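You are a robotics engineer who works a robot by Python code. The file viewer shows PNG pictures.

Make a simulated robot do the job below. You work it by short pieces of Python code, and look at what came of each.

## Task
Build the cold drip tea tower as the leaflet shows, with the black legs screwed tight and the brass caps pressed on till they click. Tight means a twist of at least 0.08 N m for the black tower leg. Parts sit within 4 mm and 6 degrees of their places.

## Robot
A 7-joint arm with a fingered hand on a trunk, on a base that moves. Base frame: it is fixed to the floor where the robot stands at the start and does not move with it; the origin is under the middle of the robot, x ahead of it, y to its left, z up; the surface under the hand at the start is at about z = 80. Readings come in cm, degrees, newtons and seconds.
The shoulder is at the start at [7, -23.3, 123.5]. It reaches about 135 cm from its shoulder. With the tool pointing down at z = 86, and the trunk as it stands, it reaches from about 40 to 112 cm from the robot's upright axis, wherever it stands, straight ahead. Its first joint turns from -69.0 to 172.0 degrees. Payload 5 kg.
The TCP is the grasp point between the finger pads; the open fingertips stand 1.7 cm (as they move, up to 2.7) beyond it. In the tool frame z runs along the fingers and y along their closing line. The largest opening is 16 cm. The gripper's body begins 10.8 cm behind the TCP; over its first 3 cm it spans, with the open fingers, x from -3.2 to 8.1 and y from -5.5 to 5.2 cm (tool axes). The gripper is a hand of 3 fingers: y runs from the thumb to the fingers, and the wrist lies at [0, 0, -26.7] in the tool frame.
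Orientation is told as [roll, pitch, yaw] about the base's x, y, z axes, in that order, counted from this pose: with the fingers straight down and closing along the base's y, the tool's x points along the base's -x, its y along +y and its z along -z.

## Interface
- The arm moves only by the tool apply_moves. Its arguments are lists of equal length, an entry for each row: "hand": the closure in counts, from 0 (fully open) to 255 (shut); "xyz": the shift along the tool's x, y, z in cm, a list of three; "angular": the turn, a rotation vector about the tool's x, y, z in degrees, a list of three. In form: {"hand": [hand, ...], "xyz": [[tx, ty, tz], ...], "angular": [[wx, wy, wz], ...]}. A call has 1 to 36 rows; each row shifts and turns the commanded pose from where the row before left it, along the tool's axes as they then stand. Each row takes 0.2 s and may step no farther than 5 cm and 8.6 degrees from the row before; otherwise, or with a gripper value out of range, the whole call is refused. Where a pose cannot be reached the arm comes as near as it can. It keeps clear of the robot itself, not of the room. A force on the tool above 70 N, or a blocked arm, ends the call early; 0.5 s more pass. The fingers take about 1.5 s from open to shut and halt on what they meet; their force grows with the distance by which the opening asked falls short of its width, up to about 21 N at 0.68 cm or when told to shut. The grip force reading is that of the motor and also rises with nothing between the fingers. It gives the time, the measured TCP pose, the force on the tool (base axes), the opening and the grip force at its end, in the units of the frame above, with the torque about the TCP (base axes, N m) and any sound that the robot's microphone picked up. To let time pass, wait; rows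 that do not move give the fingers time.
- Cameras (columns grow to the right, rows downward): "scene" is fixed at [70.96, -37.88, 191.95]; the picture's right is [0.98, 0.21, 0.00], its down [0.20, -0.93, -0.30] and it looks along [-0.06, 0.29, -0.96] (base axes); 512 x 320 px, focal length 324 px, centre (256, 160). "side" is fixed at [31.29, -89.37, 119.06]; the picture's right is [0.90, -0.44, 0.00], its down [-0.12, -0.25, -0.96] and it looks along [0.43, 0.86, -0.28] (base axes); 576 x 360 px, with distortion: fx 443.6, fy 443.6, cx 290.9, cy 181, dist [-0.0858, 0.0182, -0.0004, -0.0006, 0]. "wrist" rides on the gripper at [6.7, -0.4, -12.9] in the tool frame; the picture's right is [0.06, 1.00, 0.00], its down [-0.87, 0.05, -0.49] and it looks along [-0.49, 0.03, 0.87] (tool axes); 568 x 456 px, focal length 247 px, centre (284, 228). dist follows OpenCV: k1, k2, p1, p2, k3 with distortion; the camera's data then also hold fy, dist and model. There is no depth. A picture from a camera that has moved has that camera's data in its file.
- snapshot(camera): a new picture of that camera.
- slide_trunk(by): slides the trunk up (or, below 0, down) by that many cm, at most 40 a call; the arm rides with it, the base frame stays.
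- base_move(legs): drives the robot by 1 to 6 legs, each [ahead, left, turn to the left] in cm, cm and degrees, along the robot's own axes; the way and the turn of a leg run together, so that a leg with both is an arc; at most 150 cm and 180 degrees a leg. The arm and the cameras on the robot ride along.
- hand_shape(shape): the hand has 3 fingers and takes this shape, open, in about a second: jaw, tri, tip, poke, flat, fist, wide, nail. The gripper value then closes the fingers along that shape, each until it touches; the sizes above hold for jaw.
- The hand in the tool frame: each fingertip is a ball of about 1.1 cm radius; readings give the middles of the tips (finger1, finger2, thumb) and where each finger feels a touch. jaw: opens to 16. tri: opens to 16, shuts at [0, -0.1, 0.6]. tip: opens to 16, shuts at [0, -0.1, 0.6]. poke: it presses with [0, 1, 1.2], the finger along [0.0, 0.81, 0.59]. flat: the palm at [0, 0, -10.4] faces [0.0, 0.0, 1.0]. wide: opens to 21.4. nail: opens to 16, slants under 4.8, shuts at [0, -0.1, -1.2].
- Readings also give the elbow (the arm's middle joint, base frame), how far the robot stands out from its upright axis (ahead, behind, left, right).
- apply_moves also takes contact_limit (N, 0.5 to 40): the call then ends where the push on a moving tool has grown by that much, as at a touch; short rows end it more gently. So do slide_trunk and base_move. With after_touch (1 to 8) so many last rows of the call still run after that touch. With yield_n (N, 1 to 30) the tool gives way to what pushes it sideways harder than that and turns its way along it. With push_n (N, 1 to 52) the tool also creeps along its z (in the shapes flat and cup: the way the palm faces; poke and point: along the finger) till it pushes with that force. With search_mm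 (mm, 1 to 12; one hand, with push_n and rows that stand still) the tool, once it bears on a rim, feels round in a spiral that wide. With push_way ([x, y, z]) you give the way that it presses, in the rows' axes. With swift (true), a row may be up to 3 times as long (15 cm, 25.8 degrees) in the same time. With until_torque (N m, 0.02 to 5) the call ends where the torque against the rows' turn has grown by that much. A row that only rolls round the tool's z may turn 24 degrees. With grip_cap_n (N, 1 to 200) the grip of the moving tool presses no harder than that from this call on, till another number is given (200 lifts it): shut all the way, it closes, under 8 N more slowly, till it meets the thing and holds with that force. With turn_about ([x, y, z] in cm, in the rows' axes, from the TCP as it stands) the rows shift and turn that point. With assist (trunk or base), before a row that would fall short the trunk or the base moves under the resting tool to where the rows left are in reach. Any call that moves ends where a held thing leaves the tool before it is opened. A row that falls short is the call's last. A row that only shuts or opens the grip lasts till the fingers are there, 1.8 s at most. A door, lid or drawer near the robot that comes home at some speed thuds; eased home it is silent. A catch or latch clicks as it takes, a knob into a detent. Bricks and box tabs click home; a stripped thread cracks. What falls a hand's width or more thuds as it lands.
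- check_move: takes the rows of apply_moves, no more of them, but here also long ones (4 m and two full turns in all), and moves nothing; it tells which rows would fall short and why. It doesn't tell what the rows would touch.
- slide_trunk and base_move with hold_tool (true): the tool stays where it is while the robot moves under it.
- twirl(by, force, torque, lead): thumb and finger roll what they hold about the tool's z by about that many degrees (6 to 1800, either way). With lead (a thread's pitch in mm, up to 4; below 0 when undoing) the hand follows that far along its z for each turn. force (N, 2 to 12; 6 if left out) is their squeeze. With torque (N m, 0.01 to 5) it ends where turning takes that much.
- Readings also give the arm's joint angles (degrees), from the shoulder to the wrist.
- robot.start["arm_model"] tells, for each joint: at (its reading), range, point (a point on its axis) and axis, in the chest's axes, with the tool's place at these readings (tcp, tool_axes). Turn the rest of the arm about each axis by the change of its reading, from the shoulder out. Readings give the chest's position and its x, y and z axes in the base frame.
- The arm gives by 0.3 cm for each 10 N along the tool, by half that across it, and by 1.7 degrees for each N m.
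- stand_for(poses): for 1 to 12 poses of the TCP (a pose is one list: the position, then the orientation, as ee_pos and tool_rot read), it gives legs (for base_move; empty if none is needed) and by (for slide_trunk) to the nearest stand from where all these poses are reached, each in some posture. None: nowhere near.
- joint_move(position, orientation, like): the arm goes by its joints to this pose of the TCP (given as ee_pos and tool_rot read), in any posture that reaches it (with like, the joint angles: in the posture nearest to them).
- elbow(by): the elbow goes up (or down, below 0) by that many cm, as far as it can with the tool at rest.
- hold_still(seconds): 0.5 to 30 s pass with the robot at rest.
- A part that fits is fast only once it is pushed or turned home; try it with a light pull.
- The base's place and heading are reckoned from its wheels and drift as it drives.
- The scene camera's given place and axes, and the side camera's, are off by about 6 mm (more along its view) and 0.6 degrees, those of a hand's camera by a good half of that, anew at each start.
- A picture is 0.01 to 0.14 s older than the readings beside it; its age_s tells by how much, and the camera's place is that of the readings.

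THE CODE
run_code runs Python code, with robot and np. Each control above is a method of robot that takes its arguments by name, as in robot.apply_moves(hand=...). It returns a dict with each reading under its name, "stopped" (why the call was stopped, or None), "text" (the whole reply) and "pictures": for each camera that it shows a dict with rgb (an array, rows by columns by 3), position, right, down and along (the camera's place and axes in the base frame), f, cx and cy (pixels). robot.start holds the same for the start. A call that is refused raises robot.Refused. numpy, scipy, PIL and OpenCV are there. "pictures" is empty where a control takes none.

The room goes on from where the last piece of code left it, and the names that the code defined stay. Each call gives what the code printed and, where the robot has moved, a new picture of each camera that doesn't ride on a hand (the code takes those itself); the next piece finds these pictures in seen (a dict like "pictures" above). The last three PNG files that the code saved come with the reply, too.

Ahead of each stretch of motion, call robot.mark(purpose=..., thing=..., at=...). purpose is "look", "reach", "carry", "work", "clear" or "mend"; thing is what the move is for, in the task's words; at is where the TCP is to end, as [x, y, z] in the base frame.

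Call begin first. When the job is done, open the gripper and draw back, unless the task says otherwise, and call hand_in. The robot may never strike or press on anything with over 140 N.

Request:
begin()

```text
The code runs in /workdir/runs/start0.
clock: 0.0
ee_pos: [62.88, 29.2, 112.81]
tool_rot: [0.0, 0.1, 0.0]
force: [0.2, 0.2, 0.2]
ft_torque: [0.01, 0.0, 0.03]
opening: 16.0
finger_force: 0.0
shape: jaw
fingertips: [[1.42, 8.94, 0.65], [-1.57, 8.96, 0.67], [-0.02, -9.18, 0.51]]
joint angles: [119.2, -6.2, -94.1, 87.8, -83.7, 29.0, 94.5]
elbow: [55.43, -13.41, 150.33]
trunk travel left (down, up): [-62.5, 31.5]
robot x, y, heading: [0.06, 0.09, -0.0]
stands out: [68.4, 28.0, 39.4, 31.0]
chest position: [0.56, 0.05, 123.43]
chest axes: [[1.0, 0.0, -0.0045], [0.0, 1.0, 0.0005], [0.0045, -0.0005, 1.0]]
at 0 s; pictures: scene, side
```

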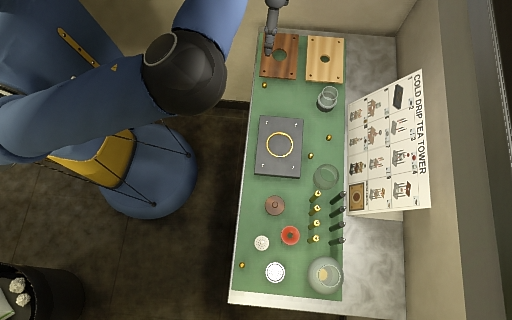

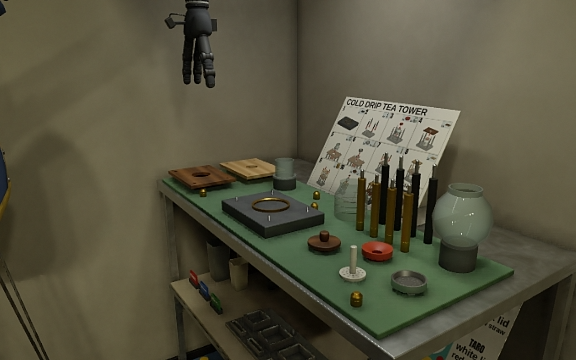

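```python
from PIL import Image
import cv2, json
print(robot.start.keys())
print({k:v for k,v in robot.start.items() if k not in ('pictures','text')})
P=robot.start['pictures']
for k,v in P.items():
    print(k,{a:b for a,b in v.items() if a!='rgb'})
def save(rgb,name,box=None,s=3):
    im=Image.fromarray(np.asarray(rgb).astype(np.uint8))
    if box: im=im.crop(box)
    im=im.resize((int(im.width*s),int(im.height*s)),Image.LANCZOS)
    im.save(name)
w=robot.snapshot(camera='wrist')
print(w['text'])
save(P['scene']['rgb'],'a.png',(220,20,450,320),4)
save(P['side']['rgb'],'b.png',(150,80,530,350),4)
save(w['pictures']['wrist']['rgb'],'c.png',None,2)
```

```text
dict_keys(['stopped', 'text', 'clock', 'ee_pos', 'tool_rot', 'force', 'ft_torque', 'opening', 'finger_force', 'shape', 'fingertips', 'joint angles', 'elbow', 'trunk travel left (down, up)', 'robot x, y, heading', 'stands out', 'chest position', 'chest axes', 'pictures', 'arm_model'])
{'stopped': None, 'clock': 0.0, 'ee_pos': [62.88, 29.2, 112.81], 'tool_rot': [0.0, 0.1, 0.0], 'force': [0.2, 0.2, 0.2], 'ft_torque': [0.01, 0.0, 0.03], 'opening': 16.0, 'finger_force': 0.0, 'shape': 'jaw', 'fingertips': [[1.42, 8.94, 0.65], [-1.57, 8.96, 0.67], [-0.02, -9.18, 0.51]], 'joint angles': [119.2, -6.2, -94.1, 87.8, -83.7, 29.0, 94.5], 'elbow': [55.43, -13.41, 150.33], 'trunk travel left (down, up)': [-62.5, 31.5], 'robot x, y, heading': [0.06, 0.09, -0.0], 'stands out': [68.4, 28.0, 39.4, 31.0], 'chest position': [0.56, 0.05, 123.43], 'chest axes': [[1.0, 0.0, -0.0045], [0.0, 1.0, 0.0005], [0.0045, -0.0005, 1.0]], 'arm_model': {'at': [119.16, -6.16, -94.12, 87.8, -83.7, 29.04, 94.52], 'range': [[-66.0, 170.0], [-23.0, 147.0], [-147.0, 147.0], [2.0, 144.0], [-84.0, 84.0], [-115.0, 115.0], [-172.0, 172.0]], 'point': [[6.44, -14.47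, 0.09], [6.44, -23.26, 0.09], [21.04, -21.45, 8.32], [54.86, -13.49, 27.08], [57.09, 28.98, 24.83], [61.71, 29.33, 16.63], [61.76, 29.33, 11.13]], 'axis': [[0.0, -1.0, 0.0005], [0.4912, -0.0004, -0.8711], [0.866, 0.1075, 0.4883], [-0.4966, 0.0717, 0.865], [0.8676, 0.0694, 0.4924], [-0.079, 0.9969, -0.0012], [0.0081, -0.0006, -1.0]], 'slides': [False, False, False, False, False, False, False], 'tcp': [61.93, 29.32, -10.04], 'tool_axes': [[-1.0, -0.0002, -0.0081], [-0.0002, 1.0, -0.0006], [0.0081, -0.0006, -1.0]]}}
scene {'position': array([ 70.96, -37.88, 191.95]), 'right': array([0.9782, 0.2078, 0.    ]), 'down': array([ 0.1984, -0.9343, -0.2961]), 'along': array([-0.0615,  0.2896, -0.9552]), 'f': 324.1, 'cx': 256.0, 'cy': 160.0, 'age_s': 0.102}
wrist {'position': array([ 56.23,  28.75, 125.75]), 'right': array([-0.0615,  0.9981,  0.    ]), 'down': array([0.8696, 0.0535, 0.4909]), 'along': array([ 0.49  ,  0.0302, -0.8712]), 'f': 246.8, 'cx': 284.0, 'cy': 228.0, 'age_s': 0.045}
side {'position': array([ 31.29, -89.37, 119.06]), 'right': array([ 0.8967, -0.4426,  0.    ]), 'down': array([-0.1219, -0.247 , -0.9613]), 'along': array([ 0.4255,  0.862 , -0.2754]), 'f': 443.6, 'cx': 290.9, 'cy': 181.0, 'fy': 443.6, 'dist': array([-0.0858,  0.0182, -0.0004, -0.0006,  0.    ]), 'model': 'radial', 'age_s': 0.074}
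taken
at 0 s; pictures: a.png, b.png, c.png
```

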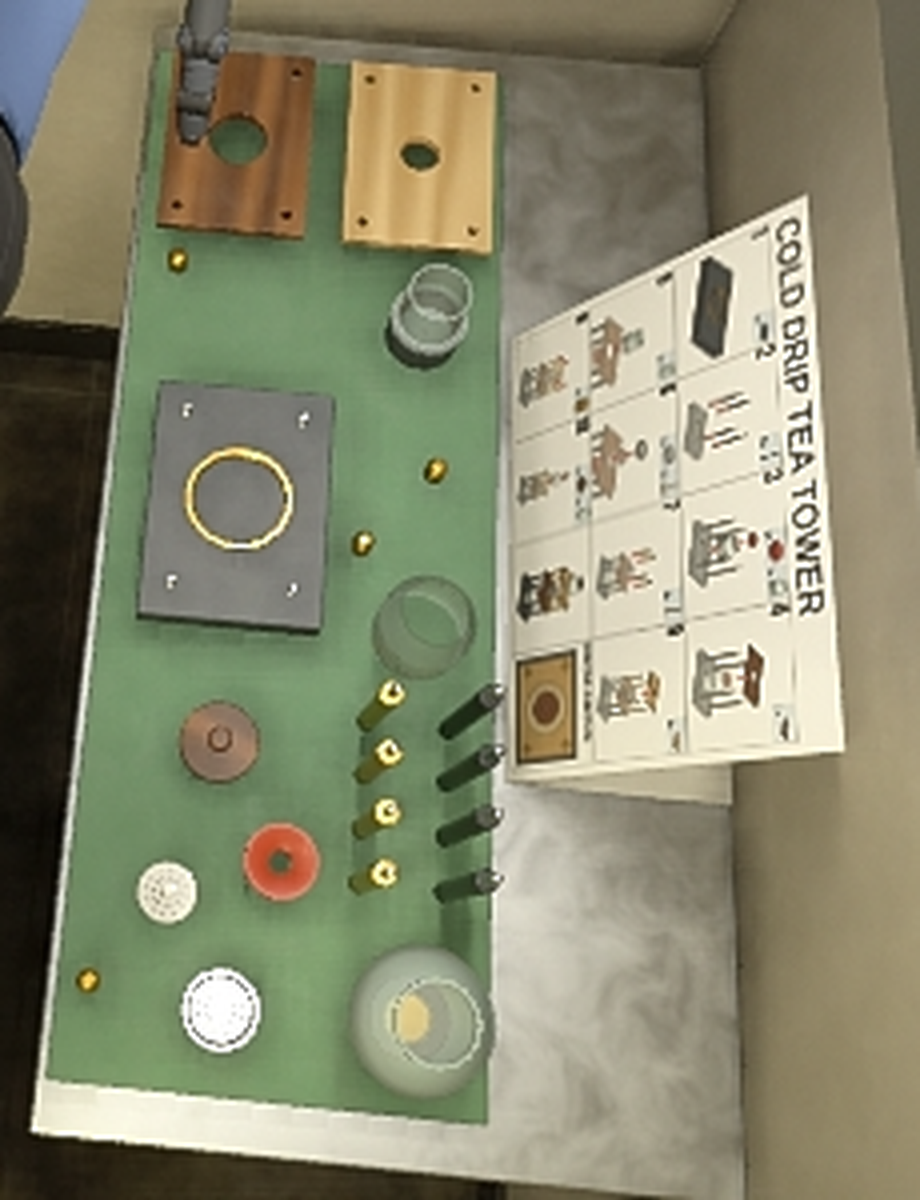

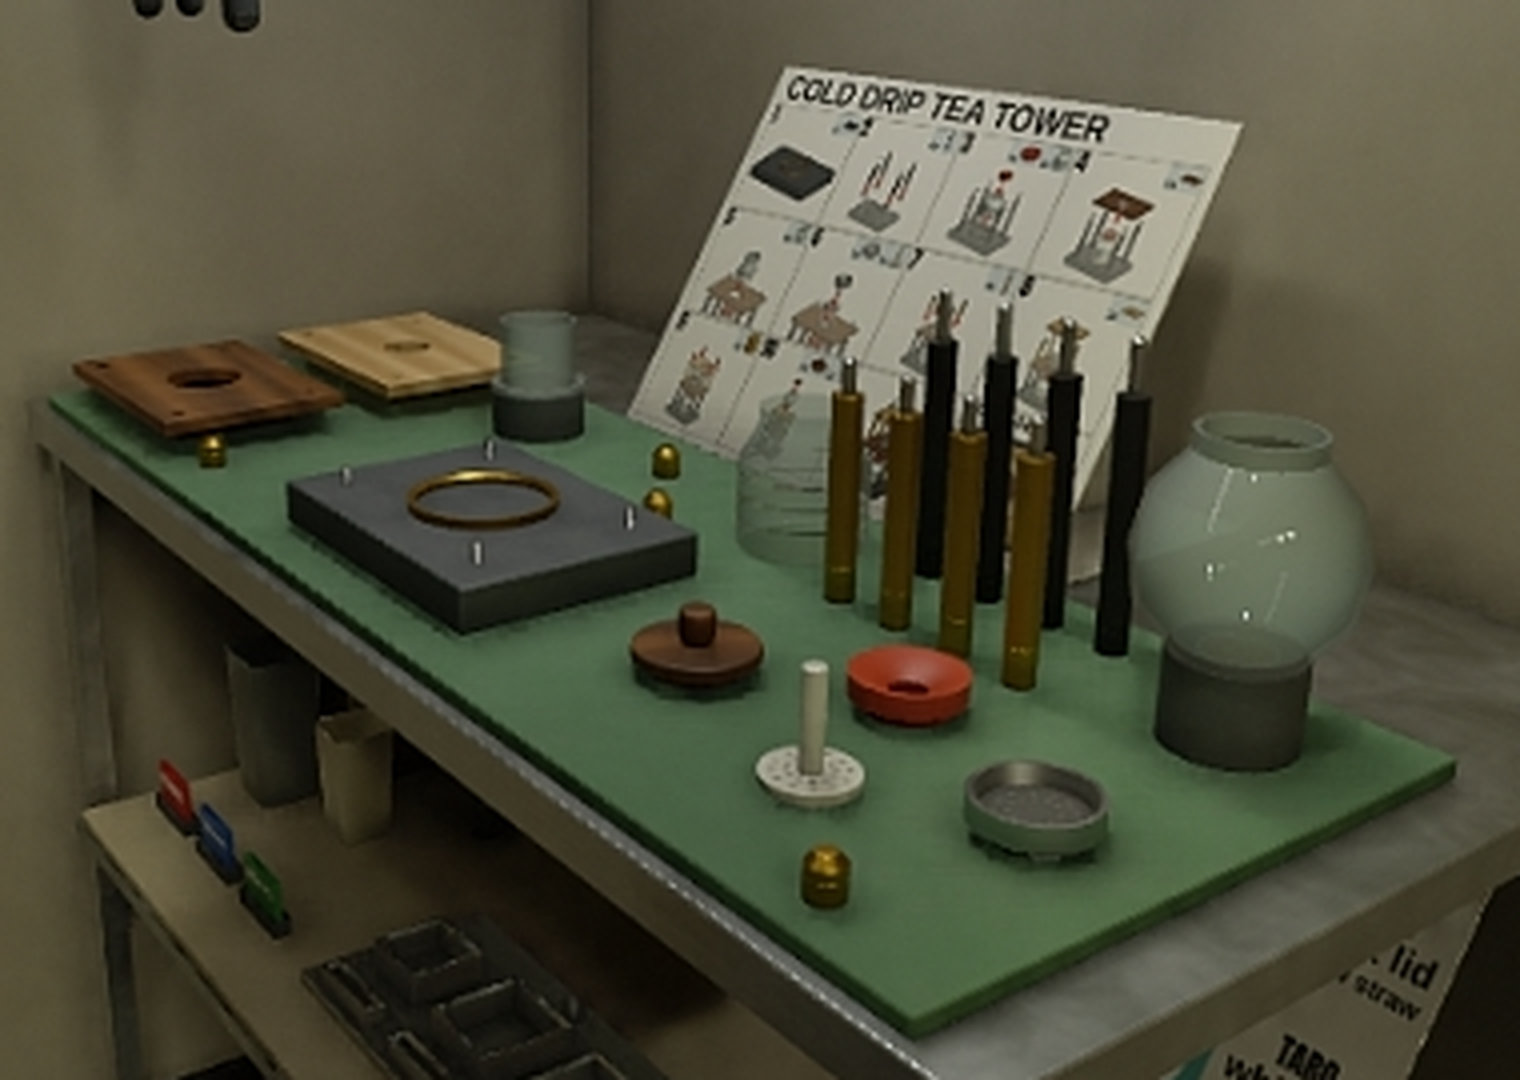

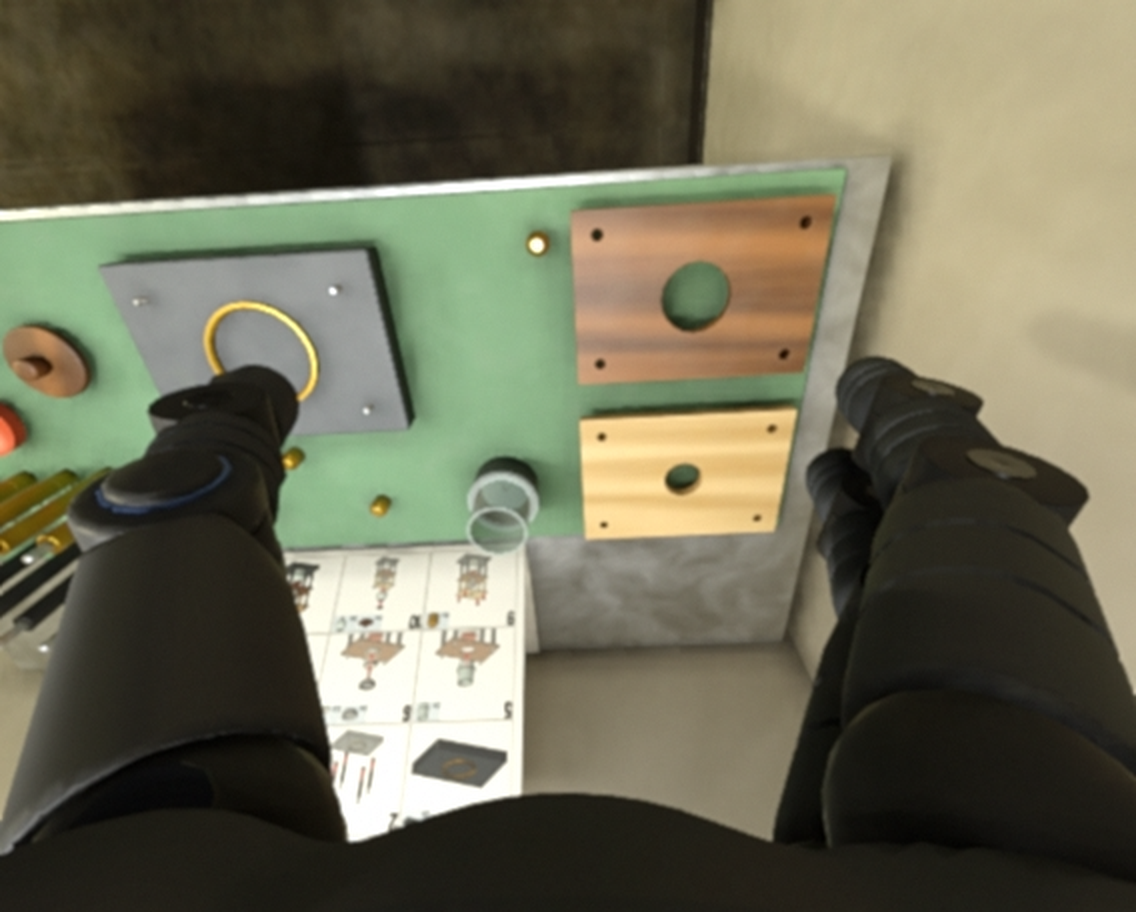

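```python
from scipy.spatial.transform import Rotation as Rot
np.set_printoptions(precision=2,suppress=True,linewidth=150)
def ray(c,u,v):
    if 'dist' in c:
        K=np.array([[c['f'],0,c['cx']],[0,c['fy'],c['cy']],[0,0,1]])
        x,y=cv2.undistortPoints(np.array([[[u,v]]],float),K,np.array(c['dist']))[0,0]
    else:
        x,y=(u-c['cx'])/c['f'],(v-c['cy'])/c['f']
    d=x*np.array(c['right'])+y*np.array(c['down'])+np.array(c['along'])
    return np.array(c['position'],float),d/np.linalg.norm(d)
def onz(c,u,v,z):
    o,d=ray(c,u,v); return o+d*(z-o[2])/d[2]
def proj(c,p):
    p=np.atleast_2d(np.array(p,float))-c['position']
    x=p@c['right']/(p@c['along']); y=p@c['down']/(p@c['along'])
    if 'dist' in c:
        k1,k2,p1,p2,k3=c['dist']; r2=x*x+y*y; s=1+k1*r2+k2*r2*r2+k3*r2**3
        x,y=x*s+2*p1*x*y+p2*(r2+2*x*x), y*s+p1*(r2+2*y*y)+2*p2*x*y
    return np.stack([c['cx']+c['f']*x,c['cy']+c.get('fy',c['f'])*y],-1).squeeze()
def tri(obs):
    A=np.zeros((3,3));b=np.zeros(3);R=[]
    for c,u,v in obs:
        o,d=ray(c,u,v);M=np.eye(3)-np.outer(d,d);A+=M;b+=M@o;R.append((o,M))
    p=np.linalg.solve(A,b)
    return p,[round(float(np.linalg.norm(M@(p-o))),2) for o,M in R]
SC=P['scene'];SD=P['side'];W0=w['pictures']['wrist']
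sc=lambda x,y:(SC,220+x/4,20+y/4)
sd=lambda x,y:(SD,150+x/4,80+y/4)
w0=lambda x,y:(W0,x/2,y/2)
pts={'stud_xn_yp':[sc(187,409),sd(347,468),w0(335,290)],
'stud_xp_yp':[sc(305,417),sd(490,440),w0(367,410)],
'stud_xn_yn':[sc(172,580),sd(477,543),w0(138,302)],
'stud_xp_yn':[sc(293,589),sd(630,508)],
'cap1':[sc(178,259),sd(212,448),w0(538,243)],
'cap2':[sc(436,469),sd(666,460),w0(380,506)],
'cap3':[sc(363,542),sd(657,503),w0(292,459)],
'cap4':[sc(88,980),sd(826,874)],
'mat_corner_xn_yn':[sc(46,1079),sd(912,1022)],
'mat_corner_xp_yn':[sc(488,1123),sd(1455,762)],
'leaf_tl':[sc(806,195),sd(786,66)],
'leaf_tr':[sc(844,750),sd(1243,124)],
'leaf_bl':[sc(512,338),sd(628,412),w0(526,544)],
'blk1top':[sc(497,693),sd(945,292)],
'blk2top':[sc(497,753),sd(1005,305)],
'blk3top':[sc(496,815),sd(1070,320)],
'blk4top':[sc(495,879),sd(1139,338)],
'br1top':[sc(395,689),sd(850,360)],
'br2top':[sc(393,749),sd(908,378)],
'br3top':[sc(391,810),sd(971,398)],
'br4top':[sc(388,872),sd(1039,418)],
'globetop':[sc(437,1024),sd(1262,428)],
'chambertop':[sc(440,292),sd(539,317),w0(497,530)],
'lidknob':[sc(219,738),sd(698,608),w0(22,368)],
'funnel':[sc(281,861),sd(909,668)],
'white':[sc(168,890),sd(815,665)],
'sieve':[sc(221,1010),sd(1037,790)],
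'darkhole':[sc(238,139),sd(205,378),w0(696,296)],
'lighthole':[sc(420,155),sd(406,346),w0(683,479)],
}
for k,o in pts.items(): print(k,*tri(o))
save(SD['rgb'],'a.png',(300,90,470,220),8)
im=Image.fromarray(SC['rgb']).crop((340,60,440,220)).rotate(90,expand=True); im.resize((im.width*9,im.height*9),Image.LANCZOS).save('b.png')
```

```text
stud_xn_yp [65.18  9.99 84.66] [0.66, 0.48, 0.52]
stud_xp_yp [75.58 11.28 84.79] [0.54, 0.36, 0.42]
stud_xn_yn [67.06 -6.11 84.79] [0.59, 0.46, 0.51]
stud_xp_yn [77.02 -5.46 85.53] [0.08, 0.08]
cap1 [61.   26.16 82.14] [0.57, 0.34, 0.43]
cap2 [88.15 10.01 82.05] [0.57, 0.33, 0.41]
cap3 [82.79  1.74 82.23] [0.65, 0.45, 0.5]
cap4 [ 66.85 -40.14  83.16] [0.03, 0.03]
mat_corner_xn_yn [ 65.15 -48.08  82.02] [0.09, 0.09]
mat_corner_xp_yn [ 99.58 -43.76  81.73] [0.43, 0.43]
leaf_tl [108.13  26.82 106.57] [0.31, 0.31]
leaf_tr [112.94 -14.95 106.68] [0.47, 0.47]
leaf_bl [93.58 25.6  80.61] [0.77, 0.37, 0.56]
blk1top [ 92.13 -13.92  98.33] [0.29, 0.29]
blk2top [ 92.66 -18.32  98.45] [0.29, 0.29]
blk3top [ 93.17 -22.75  98.53] [0.27, 0.27]
blk4top [ 93.67 -27.15  98.52] [0.28, 0.28]
br1top [ 85.32 -14.58  95.41] [0.14, 0.14]
br2top [ 85.82 -19.08  95.46] [0.19, 0.19]
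br3top [ 86.34 -23.54  95.47] [0.22, 0.22]
br4top [ 86.8  -27.99  95.56] [0.21, 0.21]
globetop [ 91.34 -37.44  97.02] [0.34, 0.34]
chambertop [84.95 23.53 89.43] [0.54, 0.36, 0.42]
lidknob [ 73.62 -18.67  84.44] [0.55, 0.47, 0.5]
funnel [ 80.1  -27.81  84.05] [0.17, 0.17]
white [ 71.58 -32.18  87.71] [0.13, 0.13]
sieve [ 77.48 -40.03  84.08] [0.2, 0.2]
darkhole [64.15 39.4  83.65] [0.53, 0.3, 0.44]
lighthole [81.64 41.38 83.76] [0.64, 0.22, 0.48]
at 0 s; pictures: a.png, b.png
```

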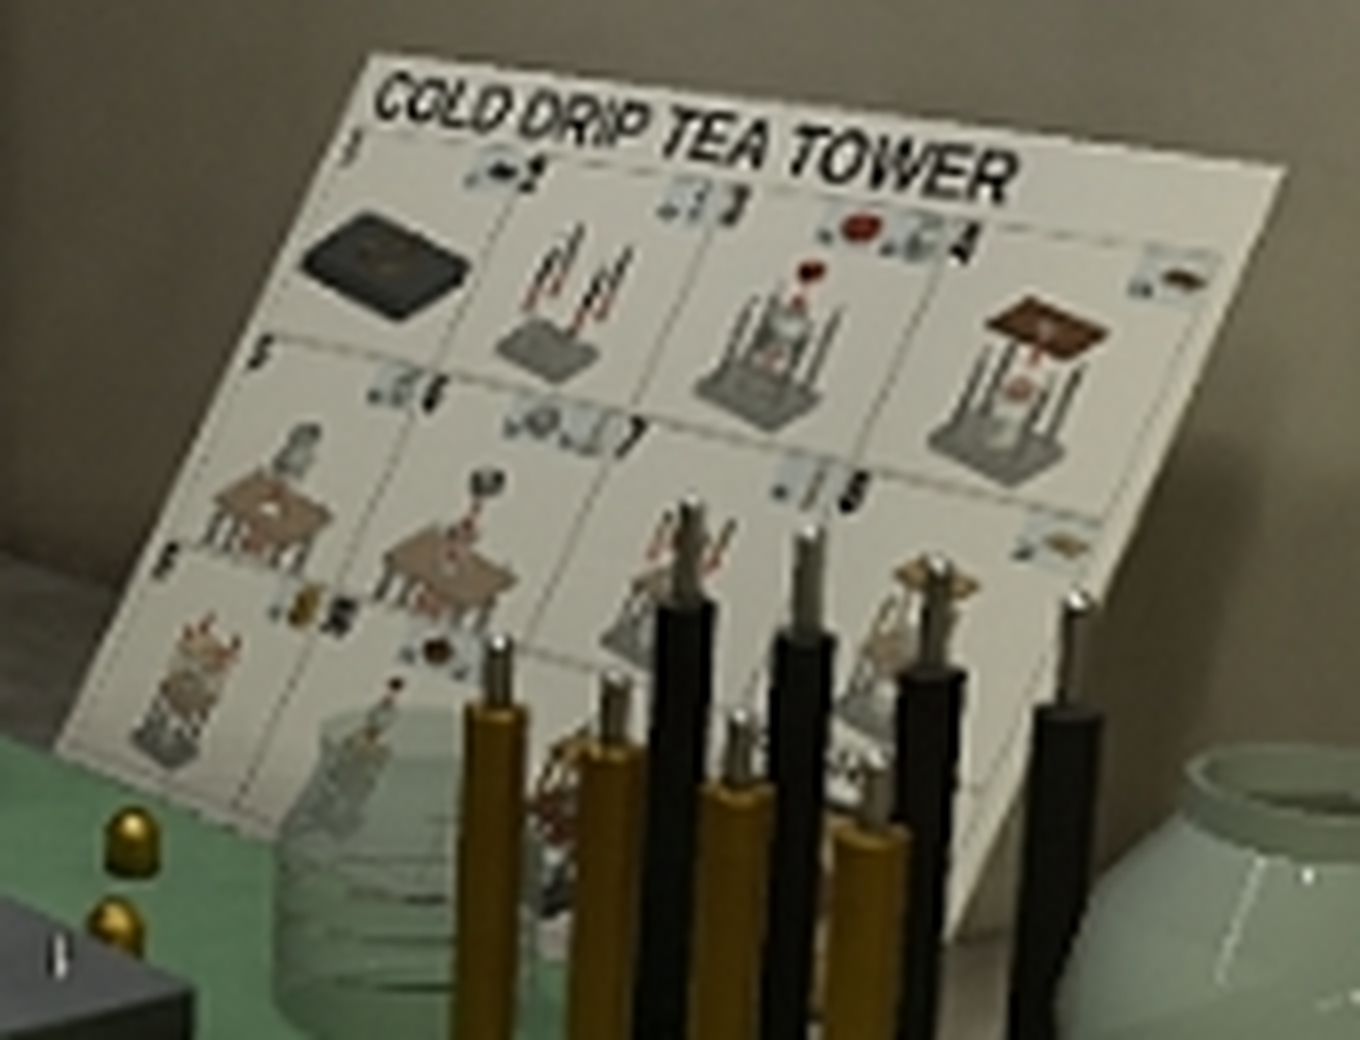

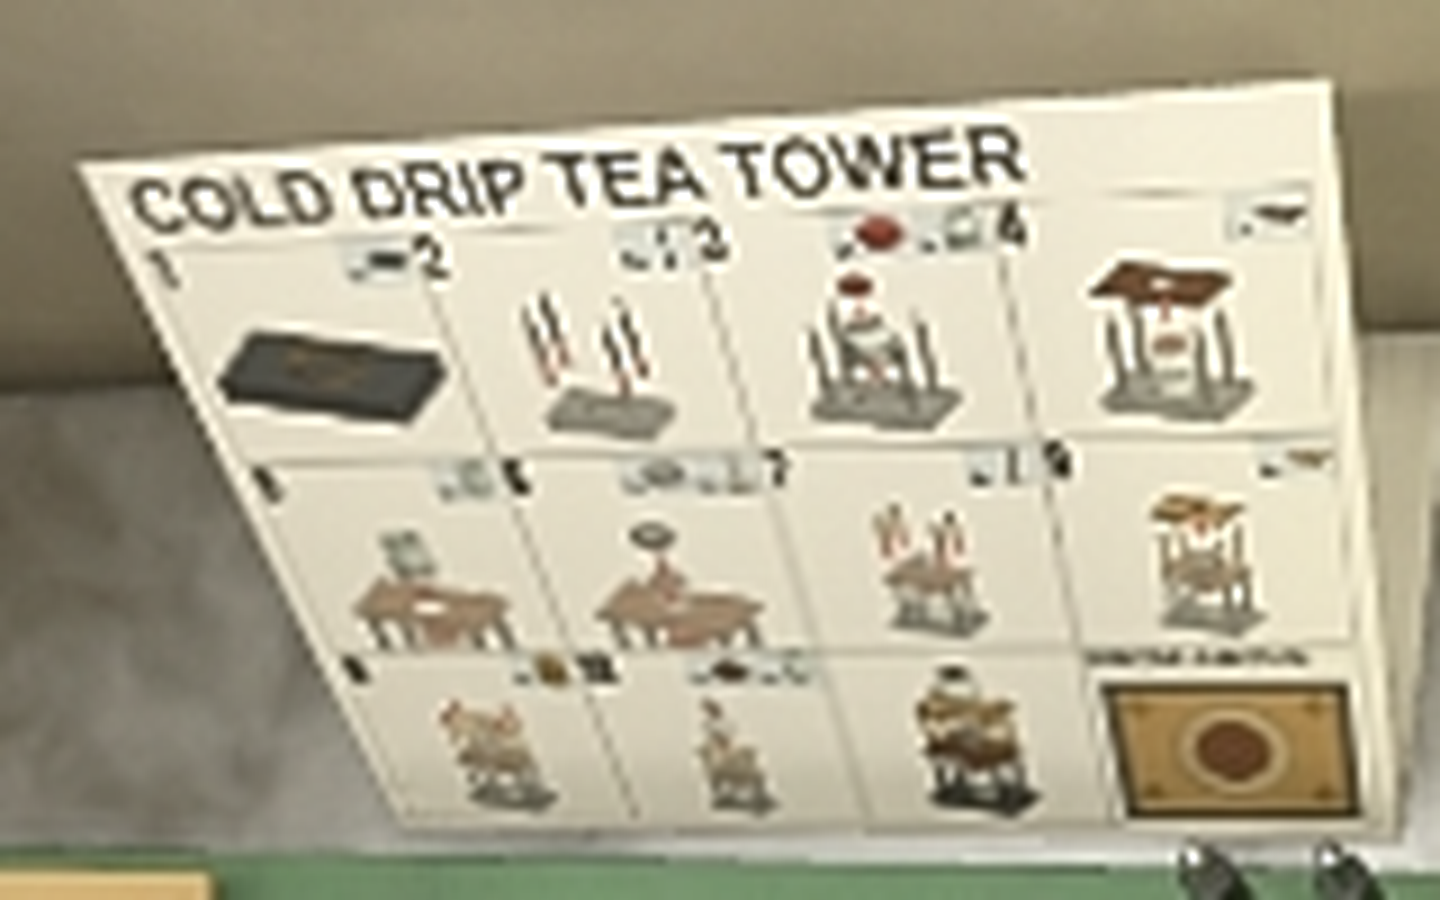

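```python
from scipy.spatial.transform import Slerp
R0=np.diag([-1.,1,-1])
def RM(rpy): return Rot.from_euler('xyz',rpy,degrees=True).as_matrix()@R0
def RPY(R): return Rot.from_matrix(R@R0).as_euler('xyz',degrees=True)
class S: pass
S.last=robot.start; S.hand=0; S.log=[]
def pose(): return np.array(S.last['ee_pos'],float),RM(S.last['tool_rot'])
def cnt(o,full=16.): return int(np.clip(round(255*(1-o/full)),0,255))
def brief(r):
    keys=['stopped','clock','ee_pos','tool_rot','force','ft_torque','opening','finger_force','fingertips','joint angles']
    print(' | '.join(f"{k}={r.get(k)}" for k in keys))
    extra={k:v for k,v in r.items() if k not in keys+['text','pictures','shape','elbow','trunk travel left (down, up)','robot x, y, heading','stands out','chest position','chest axes']}
    if extra: print('   ',extra)
    print('   ',r['text'].splitlines()[-1][:300])
def rows_from(poses,p,R):
    X=[];A=[]
    for q,Q in poses:
        X.append((R.T@(q-p)).round(4).tolist()); A.append(np.degrees(Rot.from_matrix(R.T@Q).as_rotvec()).round(4).tolist()); p,R=q,Q
    return X,A
def plan(wps,step=4.0,astep=7.5,blend=3.0,p=None,R=None,h0=None,ease=True):
    """wps: list of (pos, rpy or None, hand or None). Corners are rounded, speed eases in and out."""
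    if p is None: p,R=pose()
    h=S.hand if h0 is None else h0
    Ps=[np.array(p,float)];Rs=[R];Hs=[h]
    for w_ in wps:
        Ps.append(np.array(w_[0],float)); Rs.append(Rs[-1] if len(w_)<2 or w_[1] is None else (w_[1] if np.shape(w_[1])==(3,3) else RM(w_[1]))); Hs.append(Hs[-1] if len(w_)<3 or w_[2] is None else w_[2])
    T=[0]
    for i in range(1,len(Ps)):
        T.append(T[-1]+max(np.linalg.norm(Ps[i]-Ps[i-1])/step,np.degrees(Rot.from_matrix(Rs[i-1].T@Rs[i]).magnitude())/astep,1e-3))
    T=np.array(T);Ps=np.array(Ps);sl=Slerp(T,Rot.from_matrix(np.array(Rs)))
    def lin(t): return np.array([np.interp(t,T,Ps[:,k]) for k in range(3)])
    def pos(t):
        for i in range(1,len(T)-1):
            v0=np.linalg.norm(Ps[i]-Ps[i-1])/(T[i]-T[i-1])+1e-6;v1=np.linalg.norm(Ps[i+1]-Ps[i])/(T[i+1]-T[i])+1e-6
            a=min(blend/v0,(T[i]-T[i-1])/2);b=min(blend/v1,(T[i+1]-T[i])/2)
            if T[i]-a<t<T[i]+b:
                u=(t-T[i]+a)/(a+b); return (1-u)**2*lin(T[i]-a)+2*u*(1-u)*Ps[i]+u*u*lin(T[i]+b)
        return lin(t)
    n=int(np.ceil(T[-1]-1e-6))
    if ease and T[-1]>1.0:
        n=int(np.ceil(T[-1]-1.0))+2; wts=np.ones(n); wts[0]=0.55; wts[-1]=0.45
    else: wts=np.ones(max(n,1))
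    ts=np.minimum(np.cumsum(wts)/wts.sum()*T[-1],T[-1])
    poses=[(pos(t),sl(t).as_matrix()) for t in ts]
    H=[int(round(np.interp(t,T,Hs))) for t in ts]
    X,A=rows_from(poses,p,R)
    return dict(hand=H,xyz=X,angular=A)
def run(rows,quiet=False,**kw):
    n=len(rows['hand'])
    for i in range(0,n,36):
        r=robot.apply_moves(hand=rows['hand'][i:i+36],xyz=rows['xyz'][i:i+36],angular=rows['angular'][i:i+36],**kw)
        S.last=r; S.hand=rows['hand'][min(n,i+36)-1]; S.log.append({k:v for k,v in r.items() if k!='pictures'})
        if r['stopped']: break
    if not quiet: brief(r)
    return r
def go(wps,step=4.0,astep=7.5,blend=3.0,ease=True,**kw): return run(plan(wps,step,astep,blend,ease=ease),**kw)
def chk(wps,**k):
    p,R=pose(); poses=[(np.array(a[0],float),RM(a[1])) for a in wps]
    X,A=rows_from(poses,p,R)
    print(robot.check_move(hand=[S.hand]*len(X),xyz=X,angular=A)['text'])
PICS={'w0':dict(W0,ee=np.array(robot.start['ee_pos']),rot=np.array(robot.start['tool_rot']),tips=robot.start['fingertips'])}
def snap(name,cam='wrist'):
    c=robot.snapshot(camera=cam)['pictures'][cam]
    c=dict(c,ee=np.array(S.last['ee_pos']),rot=np.array(S.last['tool_rot']),tips=S.last['fingertips']); PICS[name]=c; return c
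chk([([88,15,106],[0,-25,0]),([90,-3,106],[0,-25,0]),([92,-14,104],[0,0,-84]),([92,-14,93],[0,0,-84]),([92,-14,106],[0,0,-84]),([65,10,105],[0,0,-84])])
chk([([88,15,106],[0,-25,0]),([90,-3,106],[0,-25,0]),([92,-14,104],[0,0,96]),([92,-14,93],[0,0,96]),([92,-14,106],[0,0,96]),([65,10,105],[0,0,96])])
print(RM([0,-25,0]))
```

```text
would fall short: row 6 (row 6: joint 5, 7 at its end (1 is at the shoulder); short by 3.6 cm and 0.0 degrees; another posture of the arm reaches the last pose; with assist the robot looks for a place from which the rows are in reach)
fingertips at the last pose, as now bent (base frame): [[73.8, 12.5, 104.4], [74.1, 9.5, 104.4], [55.8, 9.1, 104.6]]
every row is in reach
fingertips at the last pose, as now bent (base frame): [[56.2, 7.6, 104.4], [55.9, 10.6, 104.4], [74.1, 11.0, 104.6]]
[[-0.91  0.    0.42]
 [ 0.    1.    0.  ]
 [-0.42  0.   -0.91]]
at 0 s; pictures: scene, side
```

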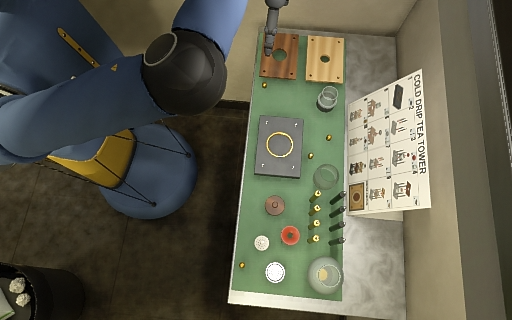

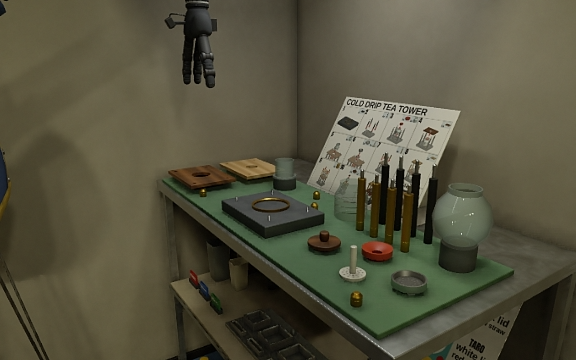

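```python
robot.mark(purpose='look',thing='leaflet',at=[94,15,104.5])
go([([94,15,104.5],[0,-25,6])])
c=snap('w1'); im=Image.fromarray(c['rgb']).rotate(180); im.resize((im.width*3,im.height*3),Image.LANCZOS).save('a.png')
```

```text
stopped=None | clock=3.2 | ee_pos=[93.8, 15.16, 104.55] | tool_rot=[0.0, -25.0, 6.1] | force=[0.0, 0.3, 0.5] | ft_torque=[0.01, 0.0, 0.05] | opening=16.01 | finger_force=0.2 | fingertips=[[1.54, 9.03, 0.63], [-1.51, 8.98, 0.64], [-0.02, -9.18, 0.51]] | joint angles=[119.2, 1.7, -119.4, 81.2, -59.1, 8.7, 75.3]
    {"joints allow a turn about the tool's z of": [110.0, -260.0]}
    chest axes: [[1.0, -0.0001, -0.0052], [0.0001, 1.0, 0.0012], [0.0052, -0.0012, 1.0]]
at 3 s; pictures: scene, side, a.png
```

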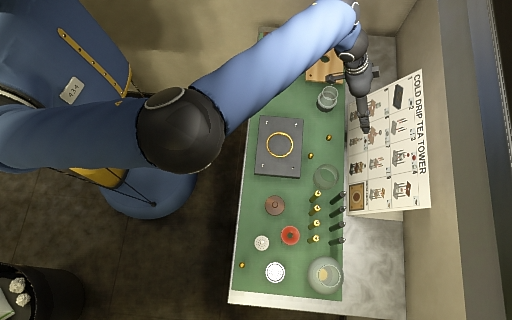

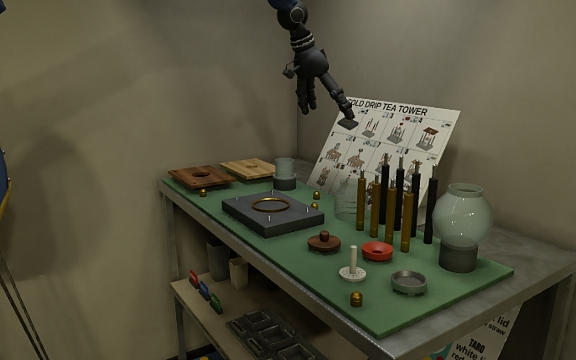

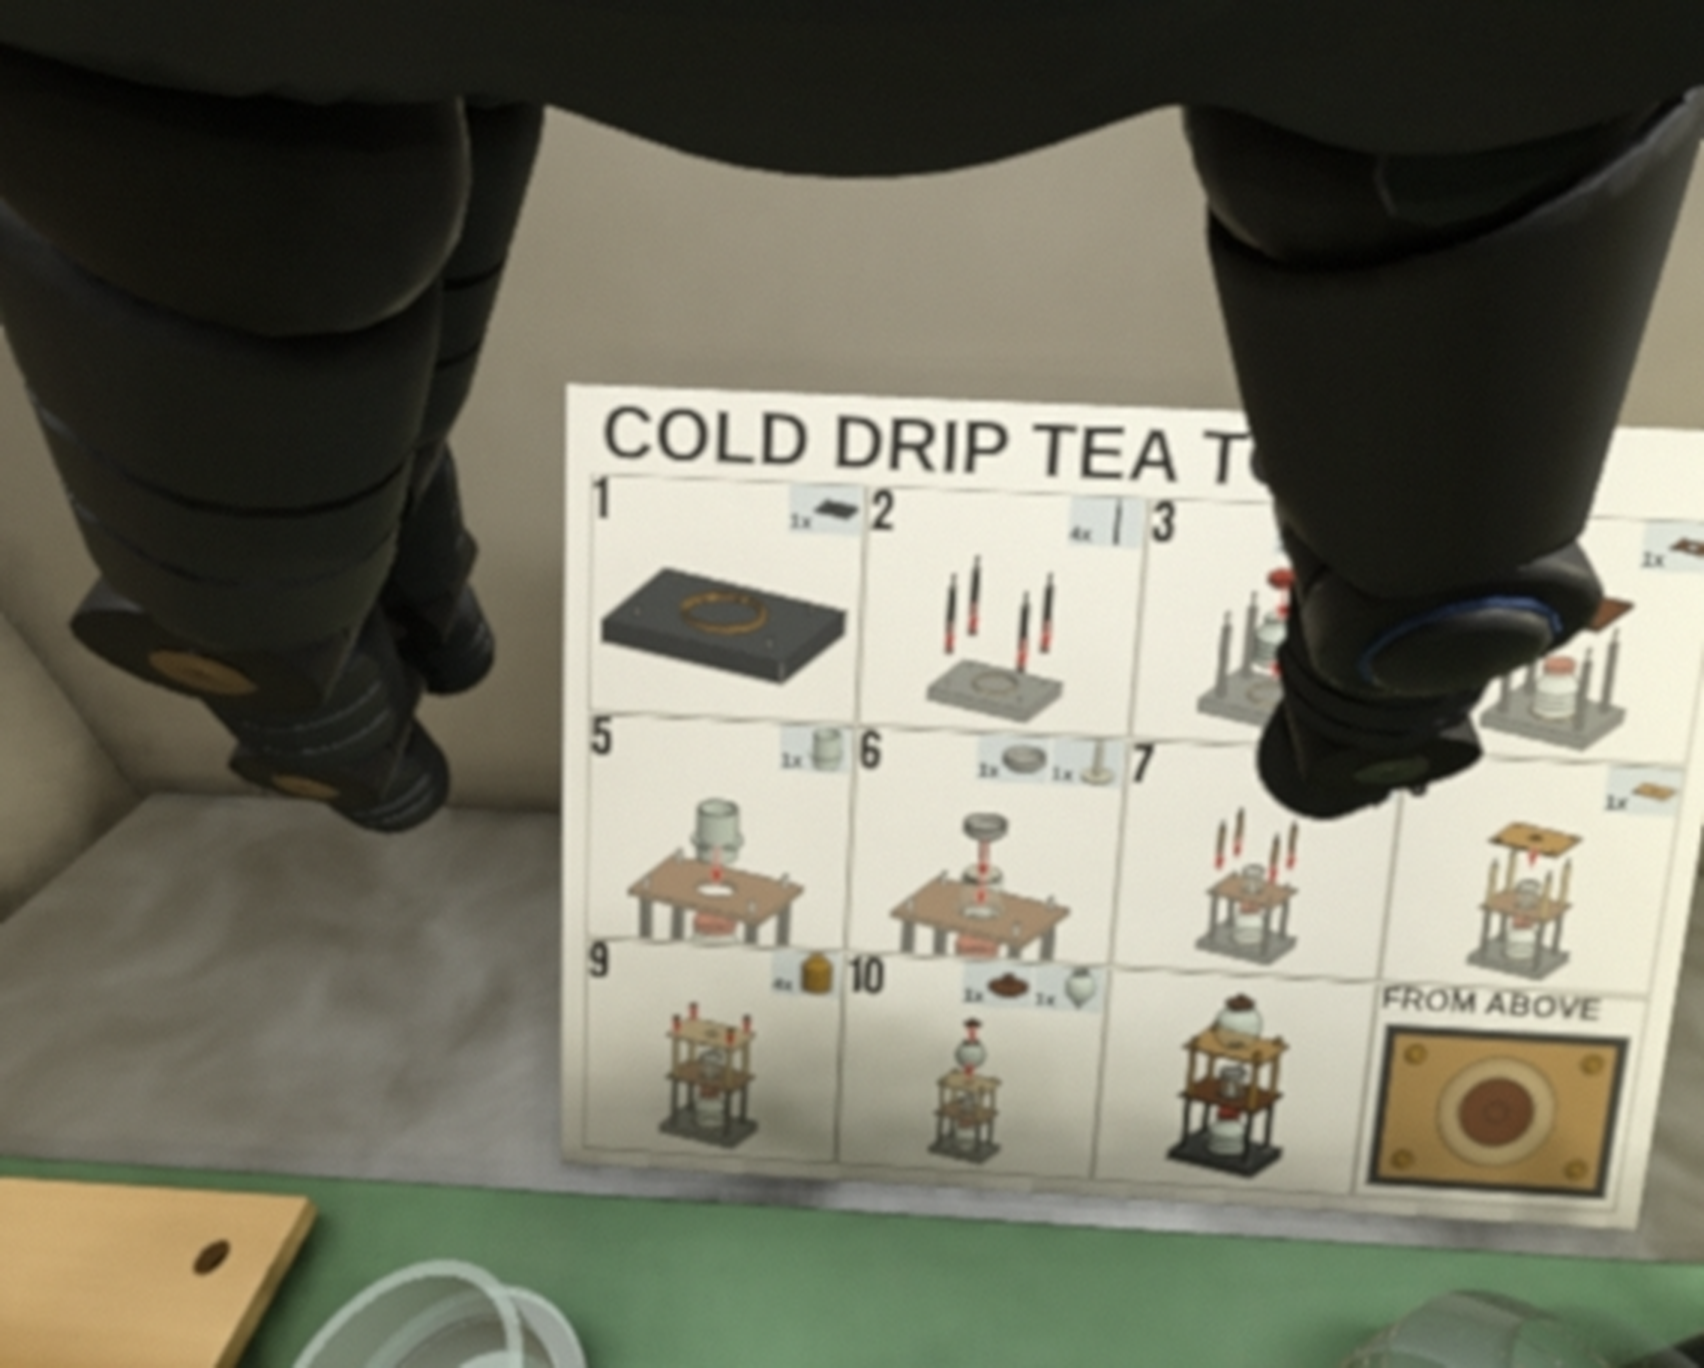

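```python
im=Image.fromarray(PICS['w1']['rgb']).rotate(180)
im.crop((190,235,385,325)).resize((195*8,90*8),Image.BICUBIC).save('a.png')
im.crop((190,310,555,410)).resize((365*5,100*5),Image.BICUBIC).save('b.png')
print(S.last['text'])
```

```text
clock: 3.2
ee_pos: [93.8, 15.16, 104.55]
tool_rot: [0.0, -25.0, 6.1]
force: [0.0, 0.3, 0.5]
ft_torque: [0.01, 0.0, 0.05]
opening: 16.01
finger_force: 0.2
shape: jaw
fingertips: [[1.54, 9.03, 0.63], [-1.51, 8.98, 0.64], [-0.02, -9.18, 0.51]]
joint angles: [119.2, 1.7, -119.4, 81.2, -59.1, 8.7, 75.3]
elbow: [56.53, -21.91, 149.65]
joints allow a turn about the tool's z of: [110.0, -260.0]
trunk travel left (down, up): [-62.5, 31.5]
robot x, y, heading: [0.06, 0.09, -0.0]
stands out: [96.7, 28.0, 28.0, 32.0]
chest position: [0.61, -0.21, 123.5]
chest axes: [[1.0, -0.0001, -0.0052], [0.0001, 1.0, 0.0012], [0.0052, -0.0012, 1.0]]
at 3 s; pictures: a.png, b.png
```

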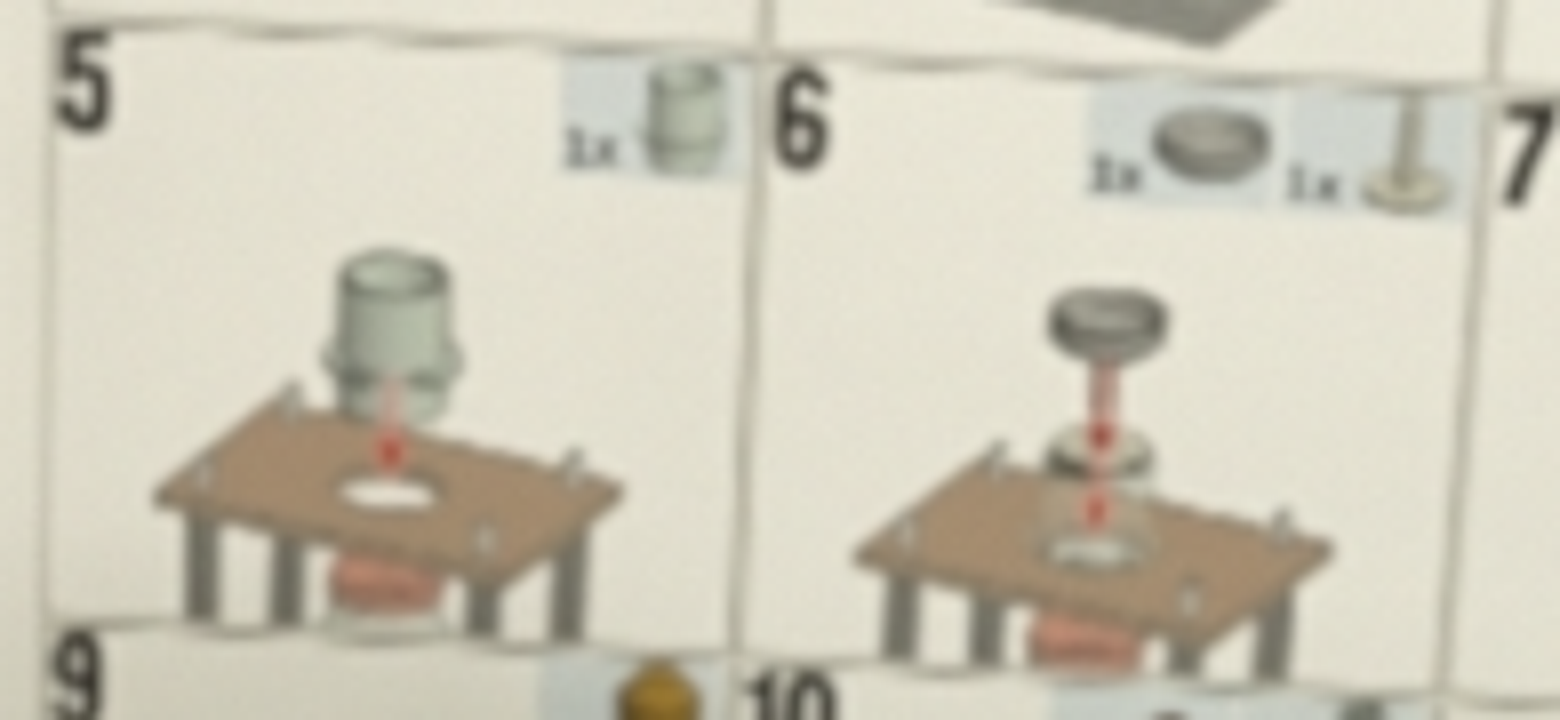

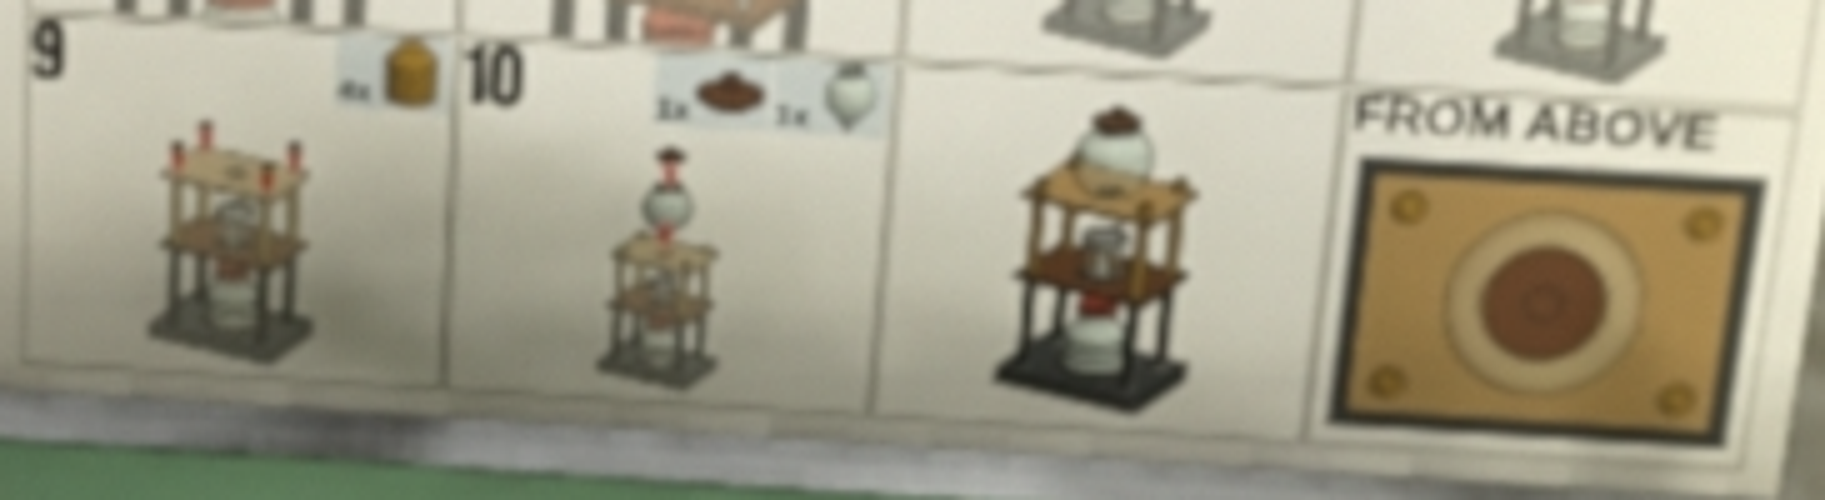

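```python
robot.mark(purpose='reach',thing='black tower leg',at=[92,-14,93.5])
S.last=robot.hand_shape(shape='tip'); brief(S.last)
go([([91,-4,107],[0,-14,30],0)])
c=snap('w2'); save(c['rgb'],'a.png',None,3)
```

```text
stopped=None | clock=4.2 | ee_pos=[93.81, 15.15, 104.55] | tool_rot=[0.0, -25.0, 6.1] | force=[1.4, 0.2, 0.0] | ft_torque=[-0.01, -0.01, 0.03] | opening=16.01 | finger_force=0.1 | fingertips=[[1.54, 9.03, 0.63], [-1.51, 8.98, 0.64], [-0.02, -9.18, 0.51]] | joint angles=[119.2, 1.7, -119.4, 81.2, -59.1, 8.7, 75.3]
    chest axes: [[1.0, 0.0, -0.0052], [0.0, 1.0, 0.0013], [0.0052, -0.0013, 1.0]]
stopped=None | clock=5.8 | ee_pos=[91.11, -4.01, 107.1] | tool_rot=[0.0, -14.0, 30.0] | force=[0.4, -0.6, 0.1] | ft_torque=[0.02, -0.02, 0.0] | opening=16.01 | finger_force=0.0 | fingertips=[[1.54, 9.03, 0.63], [-1.51, 8.98, 0.64], [-0.02, -9.18, 0.51]] | joint angles=[124.7, 18.3, -125.3, 88.7, -55.4, 24.0, 42.5]
    {"joints allow a turn about the tool's z of": [140.0, -220.0]}
    chest axes: [[1.0, 0.0001, -0.0051], [0.0, 1.0, 0.0027], [0.0051, -0.0027, 1.0]]
at 6 s; pictures: scene, side, a.png
```

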